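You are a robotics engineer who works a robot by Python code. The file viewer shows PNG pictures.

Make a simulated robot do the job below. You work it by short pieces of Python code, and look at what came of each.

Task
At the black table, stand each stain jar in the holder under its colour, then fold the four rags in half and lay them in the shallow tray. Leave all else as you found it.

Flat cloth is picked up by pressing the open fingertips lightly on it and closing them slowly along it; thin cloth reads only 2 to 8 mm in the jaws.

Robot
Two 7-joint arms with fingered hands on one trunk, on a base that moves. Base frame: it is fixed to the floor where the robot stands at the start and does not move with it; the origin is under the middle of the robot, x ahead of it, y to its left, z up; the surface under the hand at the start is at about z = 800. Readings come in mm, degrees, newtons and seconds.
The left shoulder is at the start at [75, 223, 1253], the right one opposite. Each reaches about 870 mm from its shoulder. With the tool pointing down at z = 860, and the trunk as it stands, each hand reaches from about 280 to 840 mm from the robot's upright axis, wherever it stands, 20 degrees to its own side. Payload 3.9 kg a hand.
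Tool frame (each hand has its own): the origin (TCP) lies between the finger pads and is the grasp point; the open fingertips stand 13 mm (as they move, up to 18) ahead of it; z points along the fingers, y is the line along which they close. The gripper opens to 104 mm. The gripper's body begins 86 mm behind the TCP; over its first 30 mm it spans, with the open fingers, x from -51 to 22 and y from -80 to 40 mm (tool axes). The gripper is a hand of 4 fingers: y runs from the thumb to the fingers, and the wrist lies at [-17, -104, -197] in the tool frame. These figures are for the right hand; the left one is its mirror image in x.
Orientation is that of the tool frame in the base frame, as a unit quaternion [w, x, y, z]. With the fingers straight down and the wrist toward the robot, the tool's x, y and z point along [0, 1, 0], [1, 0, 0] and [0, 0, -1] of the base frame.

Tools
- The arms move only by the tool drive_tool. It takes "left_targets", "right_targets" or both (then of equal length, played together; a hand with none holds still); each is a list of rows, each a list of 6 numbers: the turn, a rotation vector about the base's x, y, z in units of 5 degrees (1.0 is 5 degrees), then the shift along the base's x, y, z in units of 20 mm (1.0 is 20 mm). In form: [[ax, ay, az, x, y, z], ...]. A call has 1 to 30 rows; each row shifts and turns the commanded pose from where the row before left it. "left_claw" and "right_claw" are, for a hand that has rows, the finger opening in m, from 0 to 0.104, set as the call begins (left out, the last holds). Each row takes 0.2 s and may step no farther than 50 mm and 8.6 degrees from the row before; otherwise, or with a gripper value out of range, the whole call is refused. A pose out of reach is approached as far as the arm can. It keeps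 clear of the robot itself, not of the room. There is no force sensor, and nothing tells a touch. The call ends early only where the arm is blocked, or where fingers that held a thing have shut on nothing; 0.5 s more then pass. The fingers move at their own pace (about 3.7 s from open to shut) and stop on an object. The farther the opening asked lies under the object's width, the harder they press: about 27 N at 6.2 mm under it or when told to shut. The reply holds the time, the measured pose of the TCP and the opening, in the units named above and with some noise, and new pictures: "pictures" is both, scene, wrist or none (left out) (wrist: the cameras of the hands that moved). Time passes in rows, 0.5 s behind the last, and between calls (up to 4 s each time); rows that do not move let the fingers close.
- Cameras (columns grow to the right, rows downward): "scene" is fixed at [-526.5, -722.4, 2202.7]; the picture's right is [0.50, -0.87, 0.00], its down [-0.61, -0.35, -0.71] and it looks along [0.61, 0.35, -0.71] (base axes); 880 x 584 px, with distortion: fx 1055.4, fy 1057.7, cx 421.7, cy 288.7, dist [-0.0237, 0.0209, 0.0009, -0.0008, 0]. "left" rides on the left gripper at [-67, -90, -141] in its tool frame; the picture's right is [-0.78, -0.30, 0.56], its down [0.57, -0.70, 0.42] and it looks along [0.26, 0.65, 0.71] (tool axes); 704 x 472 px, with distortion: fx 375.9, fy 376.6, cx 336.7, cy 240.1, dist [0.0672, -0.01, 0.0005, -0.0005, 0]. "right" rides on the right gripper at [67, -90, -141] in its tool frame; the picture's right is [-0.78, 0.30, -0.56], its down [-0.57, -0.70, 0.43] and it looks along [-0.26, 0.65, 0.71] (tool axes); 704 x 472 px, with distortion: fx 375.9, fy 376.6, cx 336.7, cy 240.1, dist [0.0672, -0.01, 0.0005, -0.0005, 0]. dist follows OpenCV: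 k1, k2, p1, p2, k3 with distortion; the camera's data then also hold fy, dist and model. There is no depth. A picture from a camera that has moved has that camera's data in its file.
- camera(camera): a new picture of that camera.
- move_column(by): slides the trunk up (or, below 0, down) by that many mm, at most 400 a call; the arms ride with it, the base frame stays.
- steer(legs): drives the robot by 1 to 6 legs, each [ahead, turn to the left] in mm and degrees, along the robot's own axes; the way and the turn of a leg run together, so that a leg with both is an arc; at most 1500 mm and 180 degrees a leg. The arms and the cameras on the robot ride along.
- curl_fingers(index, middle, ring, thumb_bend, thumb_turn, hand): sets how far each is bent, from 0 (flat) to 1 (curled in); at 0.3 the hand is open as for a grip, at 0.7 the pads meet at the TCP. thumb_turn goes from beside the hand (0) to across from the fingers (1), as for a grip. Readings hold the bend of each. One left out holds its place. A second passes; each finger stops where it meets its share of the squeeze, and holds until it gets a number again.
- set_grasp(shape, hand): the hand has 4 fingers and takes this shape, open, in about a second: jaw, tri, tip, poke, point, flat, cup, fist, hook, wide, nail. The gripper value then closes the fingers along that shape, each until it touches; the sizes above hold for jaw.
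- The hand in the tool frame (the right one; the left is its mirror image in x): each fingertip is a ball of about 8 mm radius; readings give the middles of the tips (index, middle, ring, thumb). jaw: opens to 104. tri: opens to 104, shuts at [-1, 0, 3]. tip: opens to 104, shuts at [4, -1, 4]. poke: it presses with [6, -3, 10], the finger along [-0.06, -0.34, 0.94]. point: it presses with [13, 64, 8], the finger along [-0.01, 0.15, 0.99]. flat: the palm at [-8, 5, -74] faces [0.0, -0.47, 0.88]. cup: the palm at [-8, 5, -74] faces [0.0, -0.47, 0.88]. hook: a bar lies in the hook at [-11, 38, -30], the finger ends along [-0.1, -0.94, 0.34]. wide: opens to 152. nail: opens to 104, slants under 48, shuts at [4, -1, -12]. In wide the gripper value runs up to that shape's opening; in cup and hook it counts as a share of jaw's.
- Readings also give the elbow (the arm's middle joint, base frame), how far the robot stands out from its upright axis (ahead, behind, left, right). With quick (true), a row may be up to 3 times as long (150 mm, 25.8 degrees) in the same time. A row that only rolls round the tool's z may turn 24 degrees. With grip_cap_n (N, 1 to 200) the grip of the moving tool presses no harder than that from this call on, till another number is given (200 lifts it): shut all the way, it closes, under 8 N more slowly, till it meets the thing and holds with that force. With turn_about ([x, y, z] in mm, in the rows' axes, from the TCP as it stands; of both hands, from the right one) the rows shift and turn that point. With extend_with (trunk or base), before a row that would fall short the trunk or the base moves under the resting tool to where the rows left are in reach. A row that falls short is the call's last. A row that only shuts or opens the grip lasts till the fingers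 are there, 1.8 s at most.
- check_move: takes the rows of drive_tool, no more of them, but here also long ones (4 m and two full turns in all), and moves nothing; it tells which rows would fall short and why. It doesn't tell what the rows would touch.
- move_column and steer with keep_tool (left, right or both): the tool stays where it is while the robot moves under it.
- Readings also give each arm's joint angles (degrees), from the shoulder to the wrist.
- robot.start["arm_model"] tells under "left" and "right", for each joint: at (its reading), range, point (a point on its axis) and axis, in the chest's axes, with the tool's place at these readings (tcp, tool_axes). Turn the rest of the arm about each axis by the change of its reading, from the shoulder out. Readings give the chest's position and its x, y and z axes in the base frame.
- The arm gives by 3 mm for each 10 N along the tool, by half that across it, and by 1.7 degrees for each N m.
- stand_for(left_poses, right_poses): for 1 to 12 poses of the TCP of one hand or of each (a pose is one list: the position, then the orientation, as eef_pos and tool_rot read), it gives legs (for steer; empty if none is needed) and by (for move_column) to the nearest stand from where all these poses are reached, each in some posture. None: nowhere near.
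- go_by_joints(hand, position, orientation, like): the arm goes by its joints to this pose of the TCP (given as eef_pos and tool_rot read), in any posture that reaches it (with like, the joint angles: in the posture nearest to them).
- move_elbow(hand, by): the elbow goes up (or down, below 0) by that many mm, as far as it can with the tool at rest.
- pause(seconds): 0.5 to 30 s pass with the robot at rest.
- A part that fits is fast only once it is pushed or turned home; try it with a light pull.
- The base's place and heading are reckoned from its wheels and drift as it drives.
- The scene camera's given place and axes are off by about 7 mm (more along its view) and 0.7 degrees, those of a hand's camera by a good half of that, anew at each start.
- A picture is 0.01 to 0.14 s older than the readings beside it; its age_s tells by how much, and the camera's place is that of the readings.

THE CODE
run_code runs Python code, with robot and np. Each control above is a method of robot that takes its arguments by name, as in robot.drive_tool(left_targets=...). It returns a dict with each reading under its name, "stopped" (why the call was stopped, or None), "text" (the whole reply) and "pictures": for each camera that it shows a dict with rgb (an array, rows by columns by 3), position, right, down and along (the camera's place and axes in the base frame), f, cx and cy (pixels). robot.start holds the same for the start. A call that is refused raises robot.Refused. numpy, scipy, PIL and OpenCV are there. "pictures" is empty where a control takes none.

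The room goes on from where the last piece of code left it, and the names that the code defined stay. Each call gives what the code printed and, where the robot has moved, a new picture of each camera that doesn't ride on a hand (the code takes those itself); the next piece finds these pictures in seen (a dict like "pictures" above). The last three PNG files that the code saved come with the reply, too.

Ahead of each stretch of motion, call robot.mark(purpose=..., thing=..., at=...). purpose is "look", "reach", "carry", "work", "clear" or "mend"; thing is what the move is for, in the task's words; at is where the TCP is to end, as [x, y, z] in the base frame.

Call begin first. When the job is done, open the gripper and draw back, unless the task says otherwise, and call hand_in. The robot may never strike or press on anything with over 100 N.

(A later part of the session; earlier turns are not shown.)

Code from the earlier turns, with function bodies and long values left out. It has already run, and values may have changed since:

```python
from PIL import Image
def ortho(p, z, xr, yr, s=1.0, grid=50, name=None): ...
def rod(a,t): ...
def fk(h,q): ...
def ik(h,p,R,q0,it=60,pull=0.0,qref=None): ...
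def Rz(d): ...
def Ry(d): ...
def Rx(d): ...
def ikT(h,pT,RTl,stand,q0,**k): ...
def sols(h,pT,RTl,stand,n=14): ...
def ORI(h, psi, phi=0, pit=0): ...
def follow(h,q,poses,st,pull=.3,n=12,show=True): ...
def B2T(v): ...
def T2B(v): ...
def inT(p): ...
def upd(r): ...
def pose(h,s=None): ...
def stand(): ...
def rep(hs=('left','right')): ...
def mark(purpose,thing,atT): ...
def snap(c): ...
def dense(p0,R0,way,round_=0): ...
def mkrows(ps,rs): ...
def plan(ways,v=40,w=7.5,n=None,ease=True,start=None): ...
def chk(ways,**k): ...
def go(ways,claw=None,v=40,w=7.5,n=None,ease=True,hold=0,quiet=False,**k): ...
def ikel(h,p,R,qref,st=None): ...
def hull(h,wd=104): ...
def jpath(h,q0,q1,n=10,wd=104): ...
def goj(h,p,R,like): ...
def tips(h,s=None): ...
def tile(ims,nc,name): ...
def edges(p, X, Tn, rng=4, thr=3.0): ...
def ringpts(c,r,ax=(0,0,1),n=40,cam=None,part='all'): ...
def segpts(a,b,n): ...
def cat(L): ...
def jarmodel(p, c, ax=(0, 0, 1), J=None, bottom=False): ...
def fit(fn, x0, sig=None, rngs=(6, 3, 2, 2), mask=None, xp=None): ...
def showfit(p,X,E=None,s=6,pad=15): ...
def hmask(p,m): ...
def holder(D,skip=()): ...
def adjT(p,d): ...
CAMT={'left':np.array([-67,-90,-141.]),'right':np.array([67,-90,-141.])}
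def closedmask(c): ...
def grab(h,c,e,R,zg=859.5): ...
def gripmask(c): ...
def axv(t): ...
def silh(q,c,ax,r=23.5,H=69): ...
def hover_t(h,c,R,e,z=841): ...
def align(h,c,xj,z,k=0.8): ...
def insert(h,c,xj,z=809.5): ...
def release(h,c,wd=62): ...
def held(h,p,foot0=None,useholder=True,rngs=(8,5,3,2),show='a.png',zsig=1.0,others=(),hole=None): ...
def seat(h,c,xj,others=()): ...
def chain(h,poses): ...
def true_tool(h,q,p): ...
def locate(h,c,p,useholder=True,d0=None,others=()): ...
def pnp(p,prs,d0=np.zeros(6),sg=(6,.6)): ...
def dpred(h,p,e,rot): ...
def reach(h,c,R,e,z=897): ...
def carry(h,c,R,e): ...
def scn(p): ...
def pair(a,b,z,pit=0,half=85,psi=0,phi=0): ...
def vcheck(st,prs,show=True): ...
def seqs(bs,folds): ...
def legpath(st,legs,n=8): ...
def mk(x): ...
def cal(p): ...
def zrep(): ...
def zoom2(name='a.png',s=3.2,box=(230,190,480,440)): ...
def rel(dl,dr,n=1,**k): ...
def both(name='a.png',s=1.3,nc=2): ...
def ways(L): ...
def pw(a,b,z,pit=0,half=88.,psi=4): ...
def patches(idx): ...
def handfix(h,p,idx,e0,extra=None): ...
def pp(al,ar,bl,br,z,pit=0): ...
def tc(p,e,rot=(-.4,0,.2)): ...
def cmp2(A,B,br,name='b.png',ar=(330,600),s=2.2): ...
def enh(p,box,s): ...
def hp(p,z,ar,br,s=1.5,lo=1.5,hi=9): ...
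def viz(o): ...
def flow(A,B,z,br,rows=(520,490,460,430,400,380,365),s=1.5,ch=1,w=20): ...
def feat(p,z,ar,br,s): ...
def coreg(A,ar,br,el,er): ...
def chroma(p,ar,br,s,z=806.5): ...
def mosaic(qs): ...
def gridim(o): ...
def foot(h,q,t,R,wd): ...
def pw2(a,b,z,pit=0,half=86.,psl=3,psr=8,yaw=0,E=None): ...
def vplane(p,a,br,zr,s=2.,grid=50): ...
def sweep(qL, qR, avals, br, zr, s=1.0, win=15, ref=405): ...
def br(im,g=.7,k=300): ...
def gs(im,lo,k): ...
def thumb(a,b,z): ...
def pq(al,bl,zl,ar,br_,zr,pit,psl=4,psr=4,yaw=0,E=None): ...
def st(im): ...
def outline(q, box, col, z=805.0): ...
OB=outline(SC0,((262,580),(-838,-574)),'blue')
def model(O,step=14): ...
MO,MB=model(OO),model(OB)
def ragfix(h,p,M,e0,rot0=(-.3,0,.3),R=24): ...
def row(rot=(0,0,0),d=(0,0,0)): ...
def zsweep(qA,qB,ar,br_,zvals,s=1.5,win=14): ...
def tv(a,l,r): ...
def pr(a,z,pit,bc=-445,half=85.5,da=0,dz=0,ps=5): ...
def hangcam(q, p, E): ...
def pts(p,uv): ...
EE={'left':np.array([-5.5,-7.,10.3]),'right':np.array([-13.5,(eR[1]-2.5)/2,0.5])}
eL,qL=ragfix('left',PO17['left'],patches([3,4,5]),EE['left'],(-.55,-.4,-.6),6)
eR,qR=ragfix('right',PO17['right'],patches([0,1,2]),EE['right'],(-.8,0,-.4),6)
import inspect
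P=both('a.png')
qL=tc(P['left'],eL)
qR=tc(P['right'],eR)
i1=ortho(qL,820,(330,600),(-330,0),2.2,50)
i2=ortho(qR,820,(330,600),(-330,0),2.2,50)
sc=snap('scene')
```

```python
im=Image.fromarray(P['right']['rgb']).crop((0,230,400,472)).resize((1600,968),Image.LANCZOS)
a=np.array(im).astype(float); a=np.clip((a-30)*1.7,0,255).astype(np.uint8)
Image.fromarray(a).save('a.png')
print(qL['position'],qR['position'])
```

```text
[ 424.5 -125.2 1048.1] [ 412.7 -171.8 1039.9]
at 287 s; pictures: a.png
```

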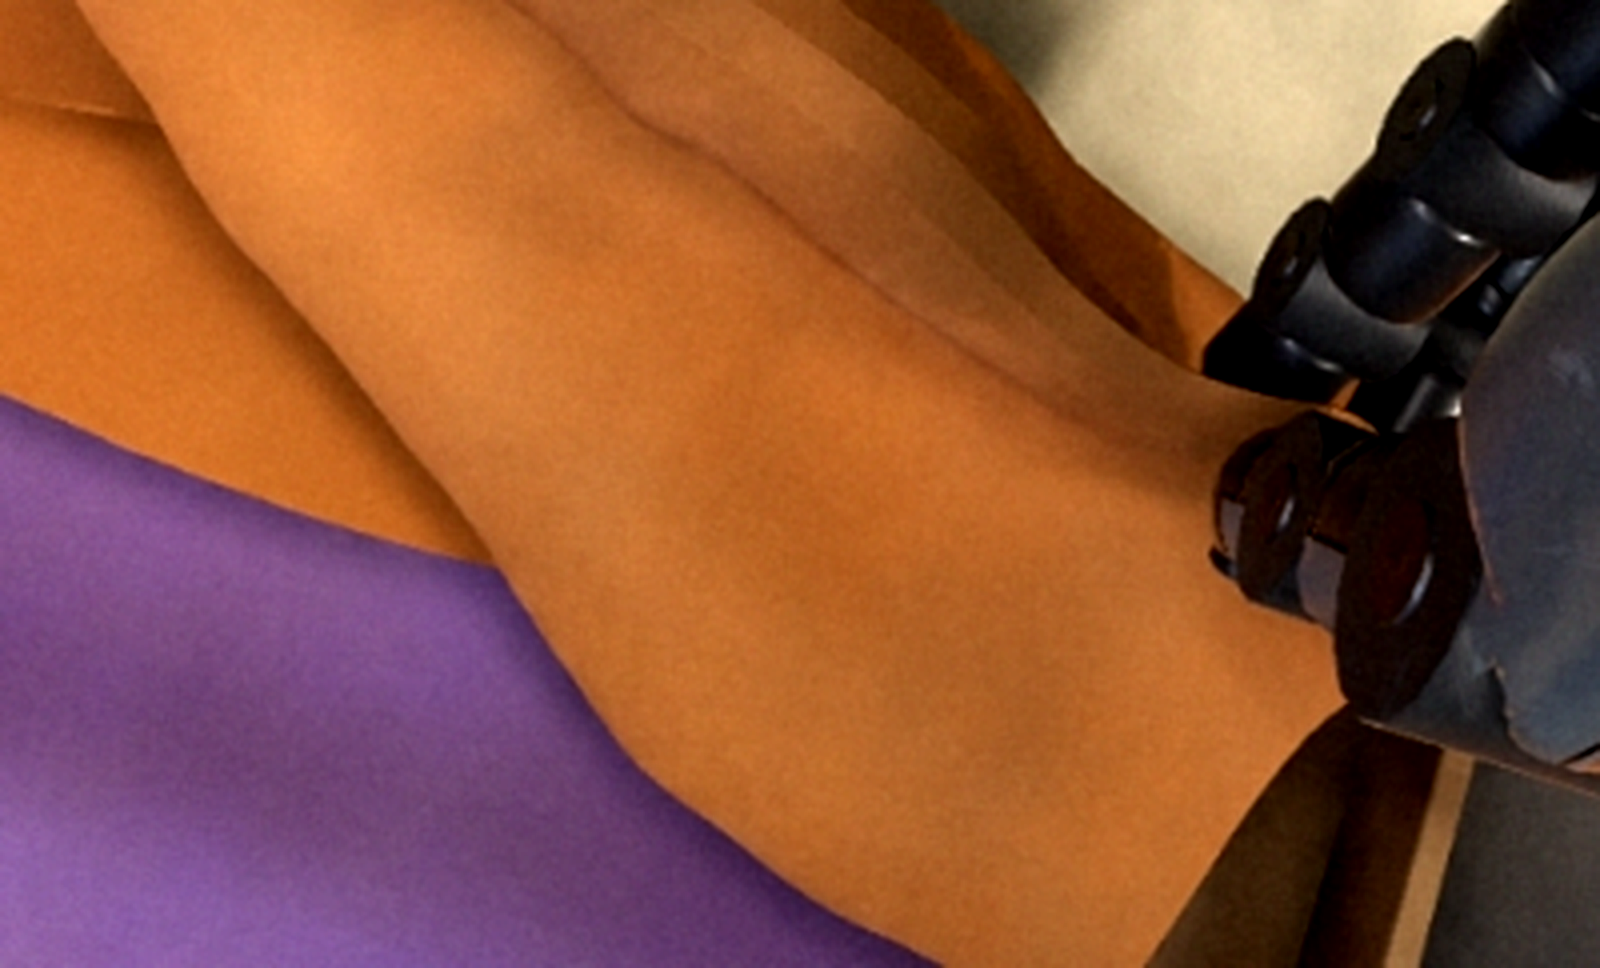

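```python
w1=pq(512,-79,866,470,-243,862,-5,5,5,-12)
print(w1)
W=ways([w1]); print(W)
print(ORI('right',5,0,-15)); print(pose('right')[1])
```

```text
{'left': (array([517.5, -72. , 855.7]), array([[ 0.3,  1. , -0.1],
       [ 1. , -0.3,  0. ],
       [-0. , -0.1, -1. ]])), 'right': (array([ 483.5, -238.5,  861.5]), array([[ 0.1,  1. , -0.1],
       [ 1. , -0.1,  0. ],
       [ 0. , -0.1, -1. ]]))}
{'left': [(array([517.5, -72. , 855.7]), array([[ 0.3,  1. , -0.1],
       [ 1. , -0.3,  0. ],
       [-0. , -0.1, -1. ]]))], 'right': [(array([ 483.5, -238.5,  861.5]), array([[ 0.1,  1. , -0.1],
       [ 1. , -0.1,  0. ],
       [ 0. , -0.1, -1. ]]))]}
[[-0.1  1.  -0.3]
 [ 1.   0.1 -0. ]
 [ 0.  -0.3 -1. ]]
[[ 0.1  1.  -0.3]
 [ 1.  -0.1  0.1]
 [ 0.  -0.3 -1. ]]
at 287 s; pictures: none, as the robot has not moved
```

```python
wl=pq(514,-79,866,470,-243,862,-8,5,5,-12); wr=pq(514,-79,866,470,-243,862,-20,5,5,-12)
W={'left':[wl['left']],'right':[wr['right']]}
mark('work','orange rag',[470,-243,862])
go(W,v=10,hold=1)
P=both('a.png'); zrep()
qL=tc(P['left'],eL); qR=tc(P['right'],eR)
i1=ortho(qL,820,(330,600),(-330,0),2.2,50); i2=ortho(qR,820,(330,600),(-330,0),2.2,50)
tile([i1,i2],2,'b.png')
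```

```text
left [519.1 -72.3 855.4] y [0.95, -0.29, -0.14] z [-0.14, 0.03, -0.99] w 0.0 q [67.0, 72.0, -98.0, 92.0, 74.0, -26.0, 30.0] el [ 166.   49. 1255.]
right [ 483.9 -238.7  861.7] y [0.94, -0.11, -0.34] z [-0.33, 0.07, -0.94] w 0.0 q [66.0, -2.0, -73.0, 54.0, 47.0, -74.0, 79.0] el [ 243. -537. 1137.]
t 287.9 stand [ -92.6 -405.8    0.4 1254.2]
left [519.1 -72.3 855.4] 0.0 [[-7.3, 3.6, 3.6], [11.0, 1.9, 4.1], [0.2, -8.4, 4.0]] [  0.6   8.1 -16.9]
right [ 483.9 -238.7  861.7] 0.0 [[7.4, 1.6, 3.9], [-11.1, -1.6, 2.7], [-0.7, -11.5, 1.9]] [ 2.9 19.6 -6.9]
at 288 s; pictures: scene, a.png, b.png
```

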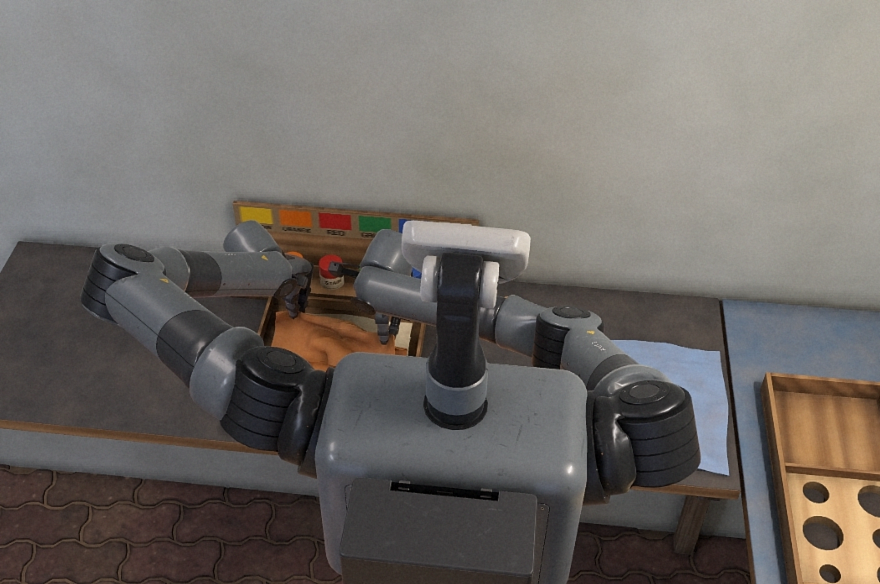

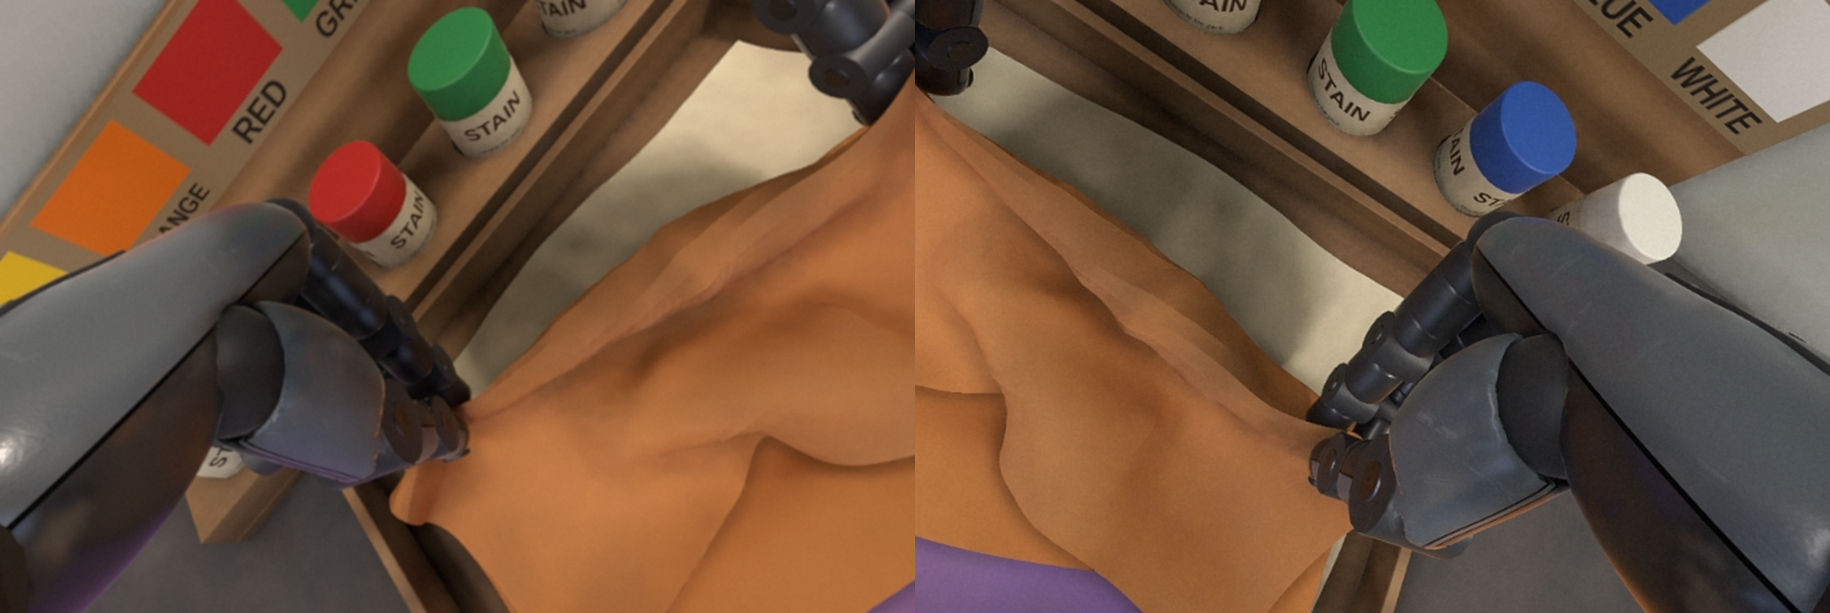

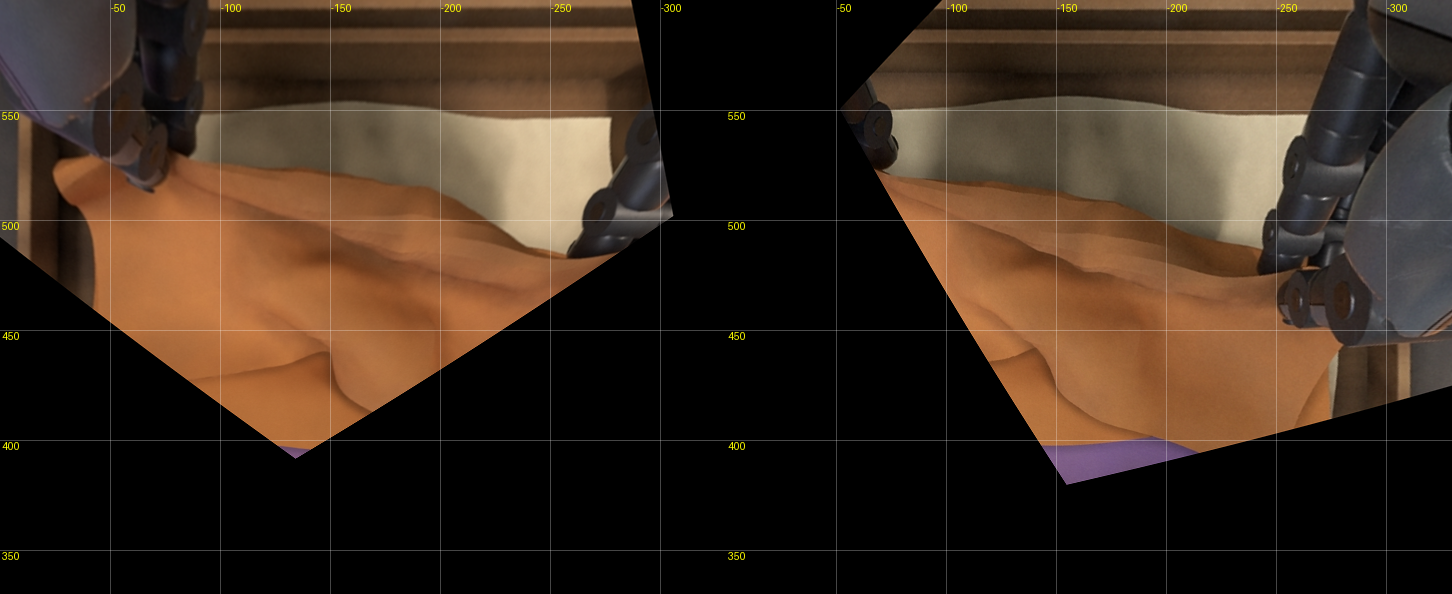

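```python
W=ways([pq(531,-79,843,486,-244,841,8,5,5,-12)])
mark('carry','orange rag',[486,-244,841])
go(W,v=8,w=5,hold=1)
zrep()
mark('clear','orange rag',[440,-262,960])
rel([0,0,0],[0,0,0],n=3,left_claw=0.022,right_claw=0.022)
zrep()
W=ways([pq(529,-79,872,484,-244,870,8,5,5,-12),pq(480,-90,955,450,-262,955,-3,5,5,-6)])
go(W,claw={'left':56,'right':56},v=14,hold=0)
P=both('a.png'); zrep()
qL=tc(P['left'],eL); qR=tc(P['right'],eR)
i1=ortho(qL,822,(300,600),(-330,0),2.2,50); i2=ortho(qR,822,(300,600),(-330,0),2.2,50)
tile([i1,i2],2,'b.png')
```

```text
left [535.6 -71.5 833.1] y [0.95, -0.29, 0.14] z [0.14, -0.03, -0.99] w 0.0 q [42.0, 71.0, -77.0, 89.0, 31.0, -13.0, 55.0] el [ 122.   64. 1186.]
right [ 499.5 -239.3  841.1] y [0.98, -0.12, 0.13] z [0.13, -0.03, -0.99] w 0.0 q [63.0, -1.0, -89.0, 60.0, 19.0, -72.0, 102.0] el [ 235. -546. 1115.]
t 289.7 stand [ -92.9 -405.6    0.4 1252.9]
left [535.6 -71.5 833.1] 0.0 [[-7.3, 3.6, 3.6], [11.0, 1.9, 4.1], [0.2, -8.4, 4.0]] [ -0.3  -7.9 -16.9]
right [ 499.5 -239.3  841.1] 0.0 [[7.4, 1.6, 3.9], [-11.1, -1.6, 2.7], [-1.2, -13.0, 2.0]] [-1.2 -7.7 -7. ]
left [535.6 -71.5 832.9] 23.4 [[-8.7, 18.8, 4.4], [10.9, 18.8, 4.0], [0.4, -20.2, 3.7]] [ -0.4  -8.  -17. ]
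right [ 499.6 -239.4  841. ] 20.9 [[8.2, 18.9, 4.0], [-11.1, 19.3, 4.0], [0.1, -20.2, 2.9]] [-1.3 -7.6 -7. ]
left [485.9 -83.1 944.2] y [0.98, -0.19, -0.05] z [-0.05, -0.0, -1.0] w 54.9 q [64.0, 88.0, -89.0, 113.0, 58.0, -32.0, 49.0] el [ 103.   82. 1291.]
right [ 464.1 -257.6  953.8] y [1.0, -0.02, -0.04] z [-0.04, 0.01, -1.0] w 55.2 q [67.0, 13.0, -75.0, 87.0, 32.0, -85.0, 89.0] el [ 263. -608. 1150.]
t 293.8 stand [ -92.6 -405.4    0.4 1253.9]
left [485.9 -83.1 944.2] 54.9 [[-10.1, 34.4, 4.1], [10.7, 35.2, 3.8], [0.8, -36.7, 3.3]] [ -0.4   3.1 -10.9]
right [ 464.1 -257.6  953.8] 55.2 [[10.2, 35.0, 3.5], [-11.1, 36.3, 4.4], [-0.1, -36.3, 2.1]] [ 0.3  2.5 -1. ]
at 294 s; pictures: scene, a.png, b.png
```

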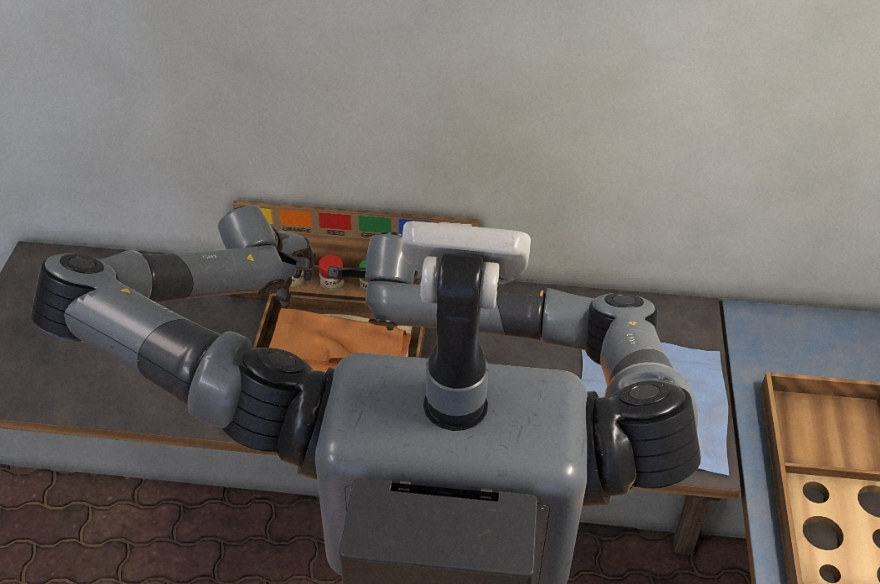

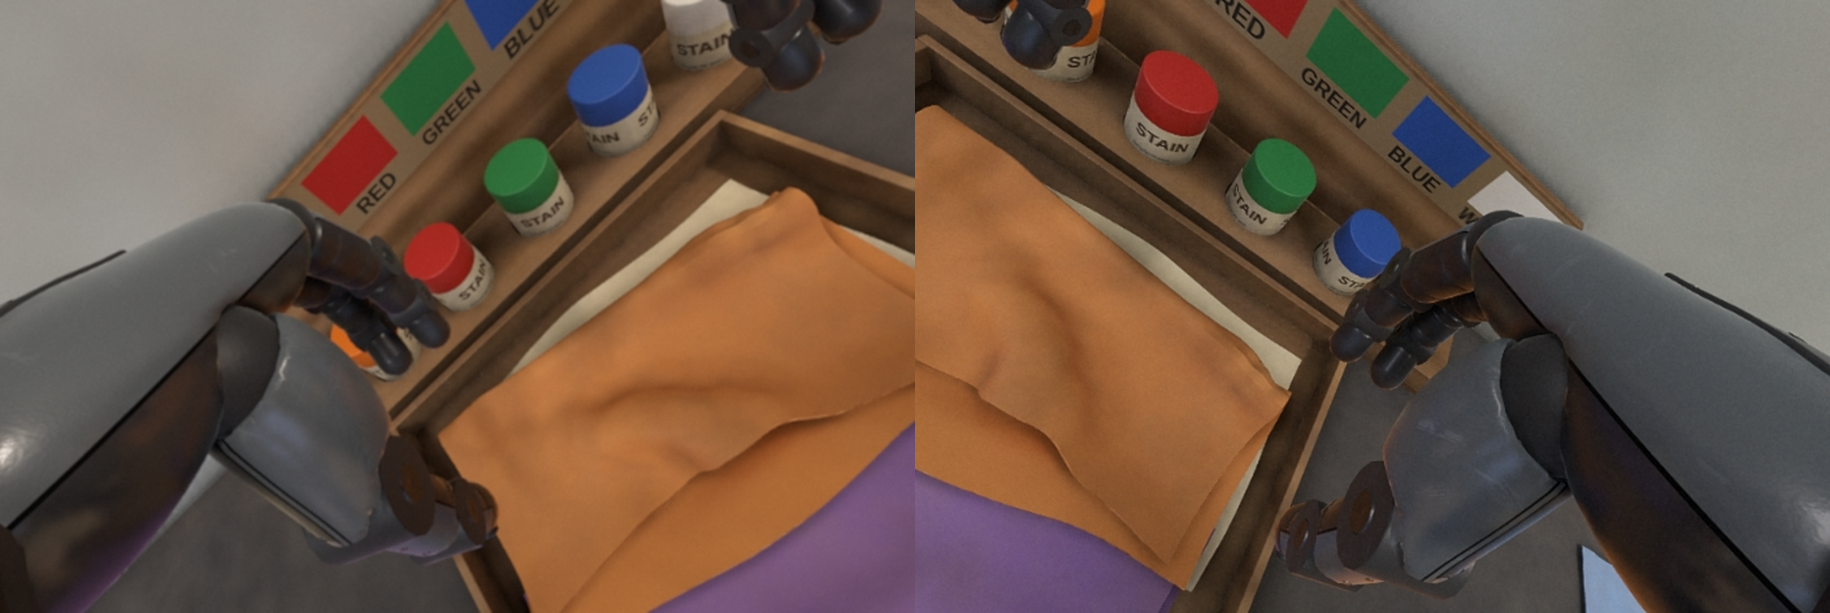

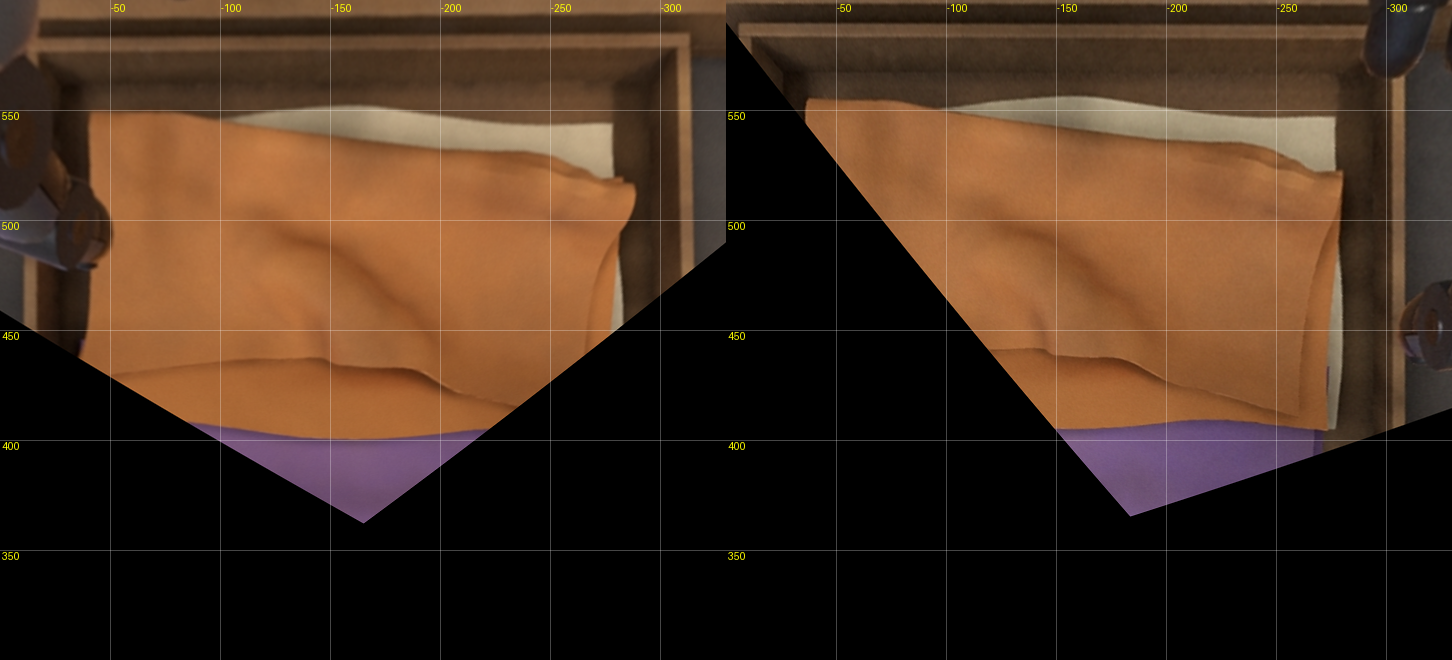

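```python
import types
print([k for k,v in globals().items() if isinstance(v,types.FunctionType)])
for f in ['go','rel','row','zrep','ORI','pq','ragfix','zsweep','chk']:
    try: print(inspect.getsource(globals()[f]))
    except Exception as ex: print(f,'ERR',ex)
print(OB); print(type(MB), [np.shape(x) for x in MB] if isinstance(MB,(list,tuple)) else np.shape(MB))
```

```text
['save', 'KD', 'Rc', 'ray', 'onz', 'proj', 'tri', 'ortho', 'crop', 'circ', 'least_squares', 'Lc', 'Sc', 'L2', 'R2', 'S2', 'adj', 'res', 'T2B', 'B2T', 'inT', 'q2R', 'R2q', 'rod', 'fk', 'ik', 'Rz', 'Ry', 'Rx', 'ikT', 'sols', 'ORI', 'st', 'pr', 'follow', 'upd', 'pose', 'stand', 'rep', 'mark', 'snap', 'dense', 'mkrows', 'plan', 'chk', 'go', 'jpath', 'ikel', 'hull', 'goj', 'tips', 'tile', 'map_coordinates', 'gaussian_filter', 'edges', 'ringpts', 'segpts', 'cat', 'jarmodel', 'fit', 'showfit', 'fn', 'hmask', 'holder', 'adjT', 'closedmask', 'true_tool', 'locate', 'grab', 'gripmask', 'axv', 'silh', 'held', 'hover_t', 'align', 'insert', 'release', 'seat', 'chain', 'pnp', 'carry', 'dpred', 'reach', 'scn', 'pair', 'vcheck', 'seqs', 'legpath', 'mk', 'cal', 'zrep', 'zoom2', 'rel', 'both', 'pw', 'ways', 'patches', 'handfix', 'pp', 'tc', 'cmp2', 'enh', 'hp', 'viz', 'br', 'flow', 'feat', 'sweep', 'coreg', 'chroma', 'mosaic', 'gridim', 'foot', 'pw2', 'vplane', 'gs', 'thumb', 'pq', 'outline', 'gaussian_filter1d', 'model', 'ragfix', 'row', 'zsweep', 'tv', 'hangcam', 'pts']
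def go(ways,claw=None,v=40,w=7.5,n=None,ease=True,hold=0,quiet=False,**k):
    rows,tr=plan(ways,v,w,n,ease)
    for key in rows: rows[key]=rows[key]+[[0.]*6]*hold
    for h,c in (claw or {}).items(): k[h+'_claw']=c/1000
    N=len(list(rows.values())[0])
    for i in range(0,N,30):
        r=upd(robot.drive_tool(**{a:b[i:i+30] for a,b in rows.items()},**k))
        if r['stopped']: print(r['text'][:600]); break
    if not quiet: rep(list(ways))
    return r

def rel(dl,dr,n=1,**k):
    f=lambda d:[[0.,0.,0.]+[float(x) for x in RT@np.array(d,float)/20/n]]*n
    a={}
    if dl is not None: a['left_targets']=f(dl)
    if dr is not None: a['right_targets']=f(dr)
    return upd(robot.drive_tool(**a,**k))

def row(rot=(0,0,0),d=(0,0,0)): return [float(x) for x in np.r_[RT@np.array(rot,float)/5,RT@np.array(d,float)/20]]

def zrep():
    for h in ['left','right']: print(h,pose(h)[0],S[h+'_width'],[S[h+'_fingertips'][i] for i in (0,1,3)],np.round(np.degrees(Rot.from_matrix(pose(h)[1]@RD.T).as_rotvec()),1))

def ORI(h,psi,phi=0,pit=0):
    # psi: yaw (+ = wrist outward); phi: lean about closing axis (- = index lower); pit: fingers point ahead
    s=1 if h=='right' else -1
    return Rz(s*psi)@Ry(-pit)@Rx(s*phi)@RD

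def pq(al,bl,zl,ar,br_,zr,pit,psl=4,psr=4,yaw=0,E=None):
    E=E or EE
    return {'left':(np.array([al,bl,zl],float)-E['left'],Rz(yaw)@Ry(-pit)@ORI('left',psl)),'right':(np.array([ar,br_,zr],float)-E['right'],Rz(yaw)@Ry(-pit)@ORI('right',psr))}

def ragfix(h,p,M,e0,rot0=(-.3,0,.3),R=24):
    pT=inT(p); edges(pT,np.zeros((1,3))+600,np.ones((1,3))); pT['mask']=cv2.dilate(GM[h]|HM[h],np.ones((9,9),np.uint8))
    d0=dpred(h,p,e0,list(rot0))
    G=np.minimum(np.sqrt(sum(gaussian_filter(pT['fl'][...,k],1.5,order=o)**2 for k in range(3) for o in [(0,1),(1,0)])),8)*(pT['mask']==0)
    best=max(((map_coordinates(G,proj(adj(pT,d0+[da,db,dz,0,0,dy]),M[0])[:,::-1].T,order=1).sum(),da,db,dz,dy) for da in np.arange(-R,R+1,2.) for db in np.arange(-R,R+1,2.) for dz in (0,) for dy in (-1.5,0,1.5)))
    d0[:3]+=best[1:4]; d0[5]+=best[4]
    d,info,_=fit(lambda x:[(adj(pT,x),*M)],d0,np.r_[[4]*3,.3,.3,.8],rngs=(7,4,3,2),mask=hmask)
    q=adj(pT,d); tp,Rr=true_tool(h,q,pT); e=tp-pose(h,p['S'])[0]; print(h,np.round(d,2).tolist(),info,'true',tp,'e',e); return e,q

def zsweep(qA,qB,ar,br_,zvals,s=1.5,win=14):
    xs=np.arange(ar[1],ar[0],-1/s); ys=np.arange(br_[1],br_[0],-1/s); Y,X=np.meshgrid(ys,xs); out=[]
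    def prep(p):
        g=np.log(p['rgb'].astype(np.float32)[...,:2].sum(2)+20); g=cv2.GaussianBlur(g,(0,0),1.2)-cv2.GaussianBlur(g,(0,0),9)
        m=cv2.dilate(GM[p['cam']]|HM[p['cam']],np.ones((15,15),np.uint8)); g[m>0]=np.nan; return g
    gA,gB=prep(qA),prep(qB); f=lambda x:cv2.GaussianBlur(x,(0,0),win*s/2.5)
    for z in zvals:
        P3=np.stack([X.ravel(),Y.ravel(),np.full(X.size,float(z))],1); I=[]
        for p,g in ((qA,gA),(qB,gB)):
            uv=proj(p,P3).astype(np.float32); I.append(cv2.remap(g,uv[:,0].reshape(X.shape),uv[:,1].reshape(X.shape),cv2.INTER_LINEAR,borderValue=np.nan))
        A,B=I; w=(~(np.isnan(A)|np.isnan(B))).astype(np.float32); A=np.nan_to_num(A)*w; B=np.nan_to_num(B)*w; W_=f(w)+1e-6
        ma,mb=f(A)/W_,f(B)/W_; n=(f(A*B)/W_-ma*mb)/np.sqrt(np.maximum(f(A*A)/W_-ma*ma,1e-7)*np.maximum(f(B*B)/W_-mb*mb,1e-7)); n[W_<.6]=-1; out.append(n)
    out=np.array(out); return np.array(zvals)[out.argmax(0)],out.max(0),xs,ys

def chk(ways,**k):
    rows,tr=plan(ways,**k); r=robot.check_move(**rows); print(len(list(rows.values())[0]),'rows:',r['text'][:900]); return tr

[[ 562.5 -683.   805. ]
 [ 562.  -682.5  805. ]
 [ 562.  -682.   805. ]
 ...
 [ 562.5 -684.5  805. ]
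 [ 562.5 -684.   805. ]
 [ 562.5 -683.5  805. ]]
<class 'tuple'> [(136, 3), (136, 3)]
at 294 s; pictures: none, as the robot has not moved
```

```python
import linecache
ks=sorted([k for k in linecache.cache if k.startswith('code') and k[4:].isdigit()],key=lambda k:int(k[4:]))
print(len(ks),ks[:3],ks[-3:])
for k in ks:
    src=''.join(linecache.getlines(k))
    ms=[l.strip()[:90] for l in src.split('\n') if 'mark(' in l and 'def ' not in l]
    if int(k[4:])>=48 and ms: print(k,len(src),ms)
```

```text
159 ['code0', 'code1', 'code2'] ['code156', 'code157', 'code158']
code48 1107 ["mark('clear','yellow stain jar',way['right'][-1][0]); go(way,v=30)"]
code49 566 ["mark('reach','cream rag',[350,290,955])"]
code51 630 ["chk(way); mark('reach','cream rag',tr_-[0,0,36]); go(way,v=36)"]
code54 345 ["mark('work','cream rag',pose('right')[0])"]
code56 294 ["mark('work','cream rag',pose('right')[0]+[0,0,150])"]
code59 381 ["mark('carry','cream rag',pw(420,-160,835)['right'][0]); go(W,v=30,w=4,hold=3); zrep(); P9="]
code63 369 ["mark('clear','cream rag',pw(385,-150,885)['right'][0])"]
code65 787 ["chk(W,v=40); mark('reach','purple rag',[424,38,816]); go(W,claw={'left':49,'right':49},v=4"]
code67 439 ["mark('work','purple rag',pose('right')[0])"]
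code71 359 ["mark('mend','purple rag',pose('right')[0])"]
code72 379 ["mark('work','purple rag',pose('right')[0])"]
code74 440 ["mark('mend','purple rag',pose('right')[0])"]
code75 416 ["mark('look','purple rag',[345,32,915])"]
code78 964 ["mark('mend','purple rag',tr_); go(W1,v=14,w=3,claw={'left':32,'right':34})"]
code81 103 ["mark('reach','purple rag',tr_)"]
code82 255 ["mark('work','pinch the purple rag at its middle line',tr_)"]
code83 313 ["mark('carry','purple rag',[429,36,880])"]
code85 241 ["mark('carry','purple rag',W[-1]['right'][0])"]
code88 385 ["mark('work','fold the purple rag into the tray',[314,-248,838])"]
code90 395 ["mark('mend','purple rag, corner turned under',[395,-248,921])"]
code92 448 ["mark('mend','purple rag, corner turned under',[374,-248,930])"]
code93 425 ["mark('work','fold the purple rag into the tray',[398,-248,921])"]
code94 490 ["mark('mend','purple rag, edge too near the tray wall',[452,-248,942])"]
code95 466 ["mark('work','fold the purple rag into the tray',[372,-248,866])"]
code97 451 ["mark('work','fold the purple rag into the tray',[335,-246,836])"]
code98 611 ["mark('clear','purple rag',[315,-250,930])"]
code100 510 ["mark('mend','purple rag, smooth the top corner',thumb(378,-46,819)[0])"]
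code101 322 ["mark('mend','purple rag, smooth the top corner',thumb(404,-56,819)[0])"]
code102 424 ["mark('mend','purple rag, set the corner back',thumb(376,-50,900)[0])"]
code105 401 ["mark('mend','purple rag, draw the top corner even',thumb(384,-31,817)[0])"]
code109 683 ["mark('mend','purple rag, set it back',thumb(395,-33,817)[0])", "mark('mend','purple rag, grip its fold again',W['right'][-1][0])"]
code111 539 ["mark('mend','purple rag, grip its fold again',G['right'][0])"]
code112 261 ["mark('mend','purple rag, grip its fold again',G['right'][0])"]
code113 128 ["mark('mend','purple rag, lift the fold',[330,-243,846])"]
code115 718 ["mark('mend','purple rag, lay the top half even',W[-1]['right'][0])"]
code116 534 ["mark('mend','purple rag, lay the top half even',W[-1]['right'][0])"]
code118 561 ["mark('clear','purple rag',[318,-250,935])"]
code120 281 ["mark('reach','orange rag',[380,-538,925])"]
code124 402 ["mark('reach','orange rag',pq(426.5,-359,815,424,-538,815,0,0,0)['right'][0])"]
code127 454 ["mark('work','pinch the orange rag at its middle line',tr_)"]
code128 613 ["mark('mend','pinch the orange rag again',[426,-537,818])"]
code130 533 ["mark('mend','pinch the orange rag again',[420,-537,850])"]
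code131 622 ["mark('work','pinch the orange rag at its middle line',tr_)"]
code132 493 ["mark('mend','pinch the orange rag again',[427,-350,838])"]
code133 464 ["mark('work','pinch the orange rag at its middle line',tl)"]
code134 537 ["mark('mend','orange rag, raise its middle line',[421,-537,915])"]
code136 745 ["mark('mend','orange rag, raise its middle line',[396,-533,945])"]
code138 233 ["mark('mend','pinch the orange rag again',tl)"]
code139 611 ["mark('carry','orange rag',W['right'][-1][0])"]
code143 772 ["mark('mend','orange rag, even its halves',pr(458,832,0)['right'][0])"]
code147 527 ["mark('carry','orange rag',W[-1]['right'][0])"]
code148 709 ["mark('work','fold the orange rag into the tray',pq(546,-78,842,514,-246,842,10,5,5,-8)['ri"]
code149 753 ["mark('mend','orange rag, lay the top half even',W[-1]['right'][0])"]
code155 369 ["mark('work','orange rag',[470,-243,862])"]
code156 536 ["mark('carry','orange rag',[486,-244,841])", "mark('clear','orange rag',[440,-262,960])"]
at 294 s; pictures: none, as the robot has not moved
```

```python
EE={'left':np.array([-9.,-9.,5.5]),'right':np.array([-17.,-1.,-1.])}
Wb=ways([pq(440,-330,950,425,-508,950,0,4,4,-2),pq(422,-580,905,416,-758,905,0,2,2,-1),pq(426,-620,858,420.5,-798,858,0,0,0,0),pq(426,-620,830,420.5,-798,830,0,0,0,0)])
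tr=chk(Wb,v=38)
print(min(np.linalg.norm(a+Ra.as_matrix()@CAMT['left']-b-Rb.as_matrix()@CAMT['right']) for a,Ra,b,Rb in zip(*tr['left'],*tr['right'])))
print(OB.min(0),OB.max(0))
for b in (-600,-620,-660,-700,-750,-798,-820):
    s=OB[np.abs(OB[:,1]-b)<1]; print(b,s[:,0].min(),s[:,0].max())
for a in (320,380,424,470,530):
    s=OB[np.abs(OB[:,0]-a)<1]; print(a,s[:,1].min(),s[:,1].max())
```

```text
17 rows: every row is in reach
left fingertips at the last pose, as now bent (base frame): [[676.0, -387.0, 821.0], [669.0, -367.0, 821.0], [622.0, -367.0, 879.0], [606.0, -406.0, 822.0]]
right fingertips at the last pose, as now bent (base frame): [[743.0, -539.0, 827.0], [752.0, -558.0, 827.0], [720.0, -592.0, 885.0], [681.0, -576.0, 829.0]]
52.46427355829869
[ 282.5 -837.5  805. ] [ 562.5 -582.5  805. ]
-600 291.5 555.0
-620 295.0 557.0
-660 293.5 560.0
-700 293.0 562.0
-750 292.5 558.5
-798 287.5 553.5
-820 284.5 552.0
320 -829.5 -584.5
380 -835.0 -586.0
424 -837.5 -588.0
470 -837.5 -592.5
530 -835.5 -590.5
at 294 s; pictures: scene
```

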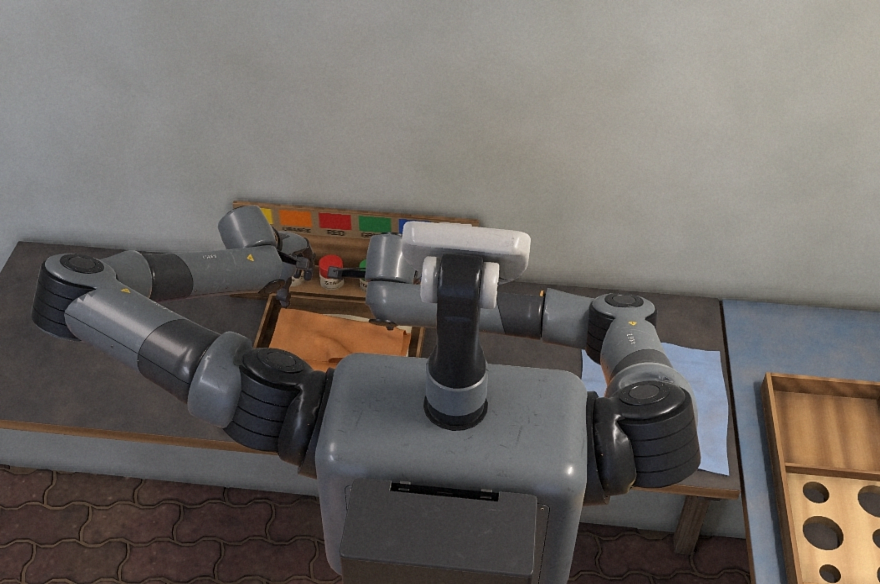

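```python
Wb=ways([pq(440,-330,950,425,-508,950,0,4,4,-2),pq(422,-580,905,416,-758,905,0,2,2,-1),pq(426,-621,845,420.5,-800,845,0,0,0,0)])
mark('reach','blue rag',[420.5,-800,815])
go(Wb,v=38)
PB1=both('a.png'); zrep()
eL,qL=ragfix('left',PB1['left'],MB,EE['left'],(-.5,-.3,-.2),14)
eR,qR=ragfix('right',PB1['right'],MB,EE['right'],(-.3,0,-.1),14)
tile([gs(ortho(qL,805,(330,700),(-880,-560),2.5,50),30,1.2),gs(ortho(qR,805,(330,700),(-880,-560),2.5,50),30,1.2)],2,'b.png')
```

```text
left [ 435.  -612.4  840. ] y [1.0, -0.0, 0.01] z [0.01, 0.01, -1.0] w 54.9 q [70.0, -2.0, -96.0, 68.0, 33.0, -71.0, 103.0] el [ 243. -274. 1143.]
right [ 436.1 -799.1  845.8] y [1.0, -0.0, -0.0] z [-0.0, 0.0, -1.0] w 55.2 q [26.0, 88.0, -68.0, 108.0, 26.0, -26.0, 72.0] el [  54. -910. 1233.]
t 297.8 stand [ -92.9 -405.8    0.4 1253.5]
left [ 435.  -612.4  840. ] 54.9 [[-10.1, 34.4, 4.1], [10.7, 35.2, 3.8], [0.8, -36.7, 3.3]] [ 0.5 -0.4 -0.3]
right [ 436.1 -799.1  845.8] 55.2 [[10.2, 35.0, 3.5], [-11.1, 36.3, 4.4], [-0.1, -36.3, 2.1]] [ 0.2  0.3 -0.1]
left [-13.1, -9.68, 4.14, -0.29, -0.33, 0.72] (28, 0.31) true [ 422.  -620.3  844.9] e [-13.1  -7.9   4.9]
right [-11.31, 10.29, -0.49, -0.29, 0.02, 1.04] (27, 0.53) true [ 417.9 -787.3  845.9] e [-18.2  11.8   0.1]
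at 298 s; pictures: scene, a.png, b.png
```

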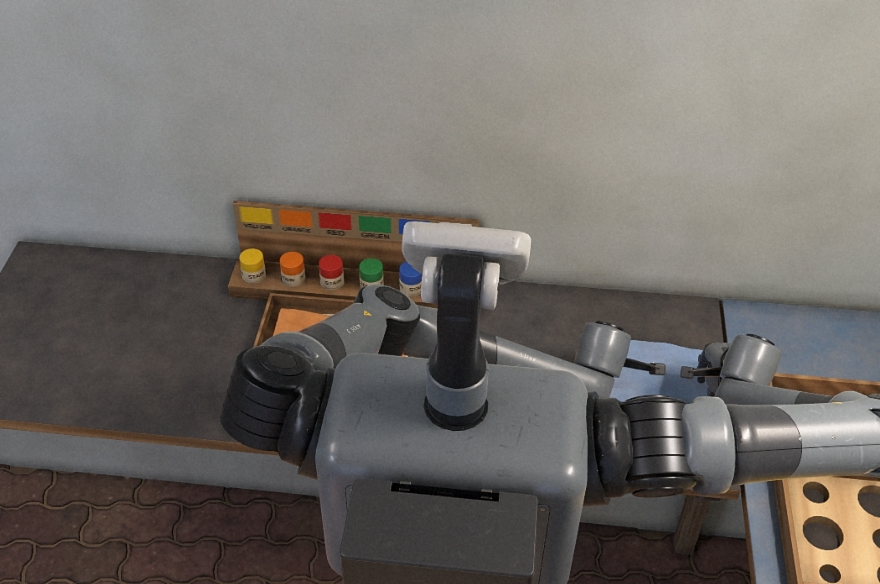

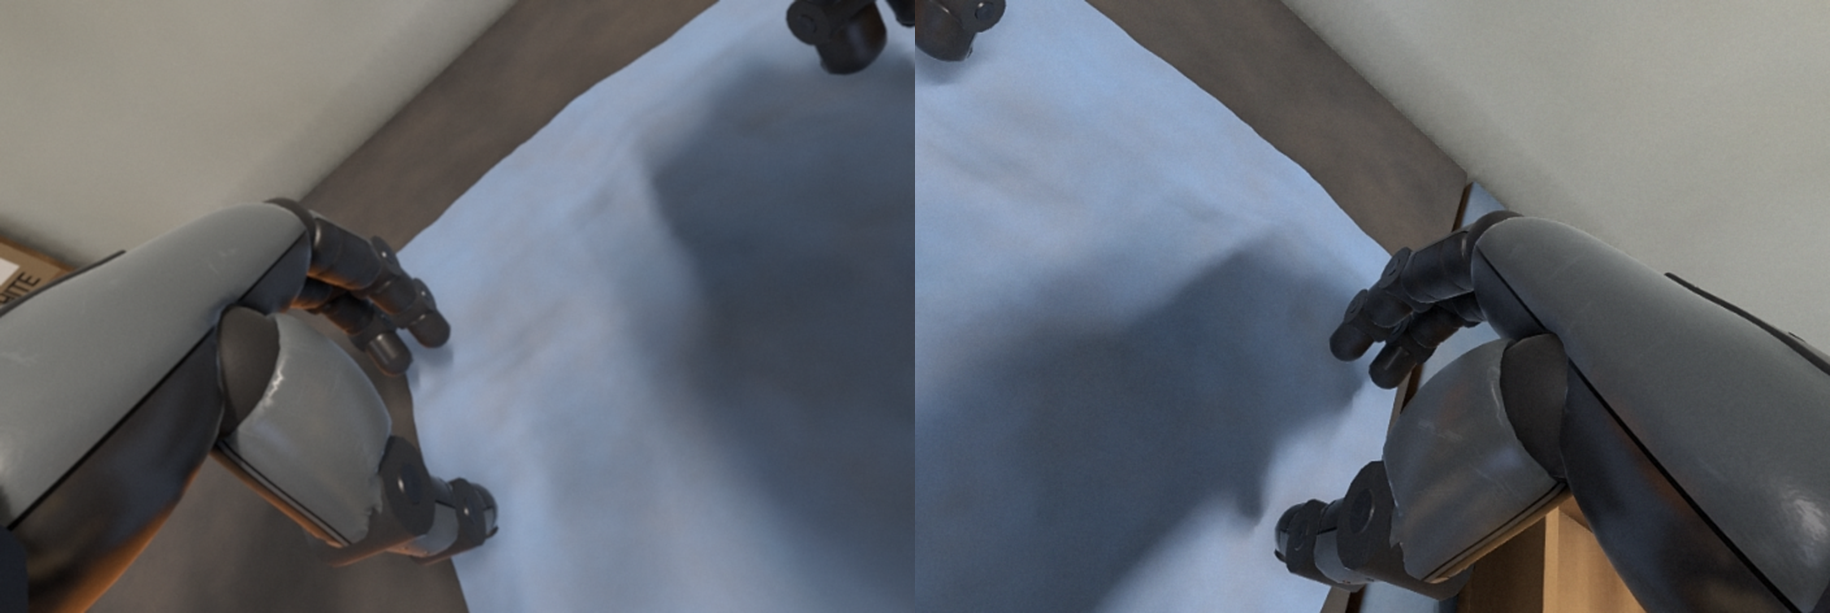

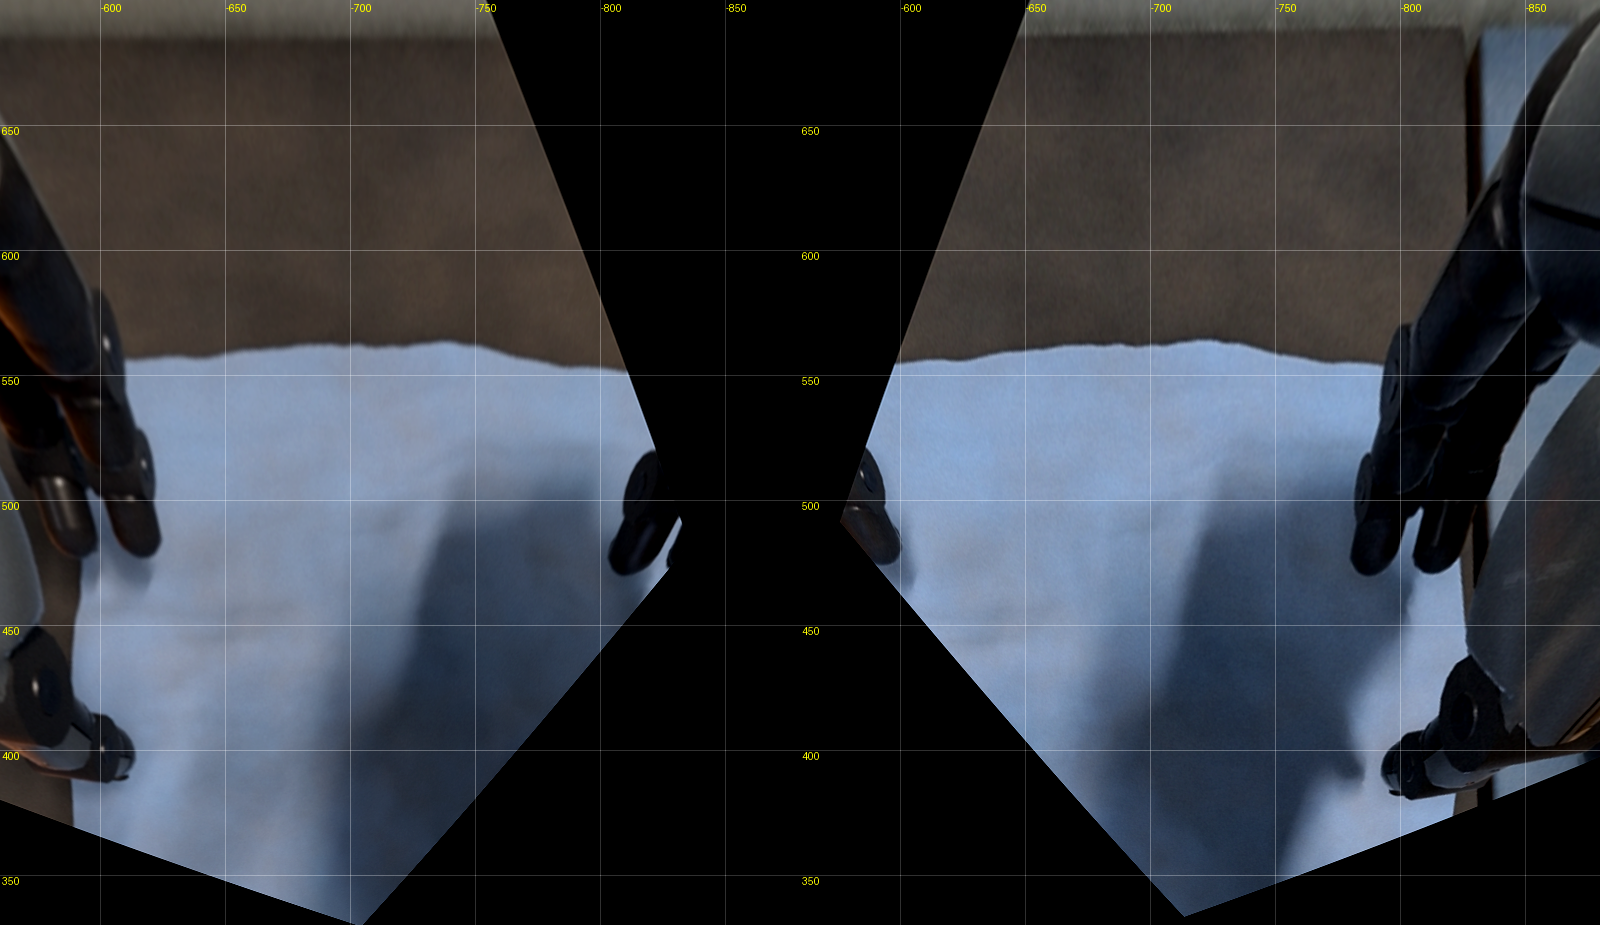

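```python
eR,qR=ragfix('right',PB1['right'],MB,np.array([-18,-2.5,0.]),(-.3,0,.5),2)
eL,qL=ragfix('left',PB1['left'],MB,np.array([-13,-8,5.]),(-.3,-.3,.5),2)
Zm,Q,xs,ys=zsweep(qL,qR,(380,560),(-790,-630),np.arange(790,830,1.))
js=range(8,len(ys),22); print('    ',' '.join('%5d'%ys[j] for j in js))
for i in range(0,len(xs),22): print(int(xs[i]),' ',' '.join('%4d%s'%(Zm[i,j],'*' if Q[i,j]>.8 else ' ') if Q[i,j]>.6 else '     ' for j in js))
tile([gs(ortho(qL,805,(330,700),(-880,-560),2.5,50),30,1.2),gs(ortho(qR,805,(330,700),(-880,-560),2.5,50),30,1.2)],2,'b.png')
```

```text
right [-11.77, -0.11, -0.99, -0.28, 0.02, -0.33] (24, 0.21) true [ 415.9 -799.7  845.3] e [-20.3  -0.5  -0.5]
left [-11.57, -9.07, 3.25, -0.28, -0.28, 0.67] (28, 0.29) true [ 423.4 -619.7  843.9] e [-11.6  -7.3   3.9]
      -635  -649  -664  -679  -693  -708  -723  -737  -752  -767  -781
560    799*  807*  802*  803*  804*  803*  803*  804*  809*  808*  806*
545    801*  813*  808*  809*  806*  806*  806*  806*  809*  810*  810*
530    826*  814*  815*  817*  816*  815*  817*  817*  814*  813*  813*
516          824*  827*  827*  826*  826*  829*  827*  823*  821*  795*
501    790   829*  802*  806   810*  804*  805*  803*  799*  800*  801*
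486    790   799   806   816   809*  808*  805*  805*  809*  800*  802 
472    790*  806*  791   807   809*  815*  804*  801*  812   807*  809 
457    801*  807*  806*  805*  796   800*  804*  802*  820         817 
442    824*  810*  812*  813*  808*  805*  806*  807*                  
428          820*  819*  817   810*  806*  806*                        
413                            815   809*  805         804             
398                            810                                     
384                            814   813                               
at 298 s; pictures: b.png
```

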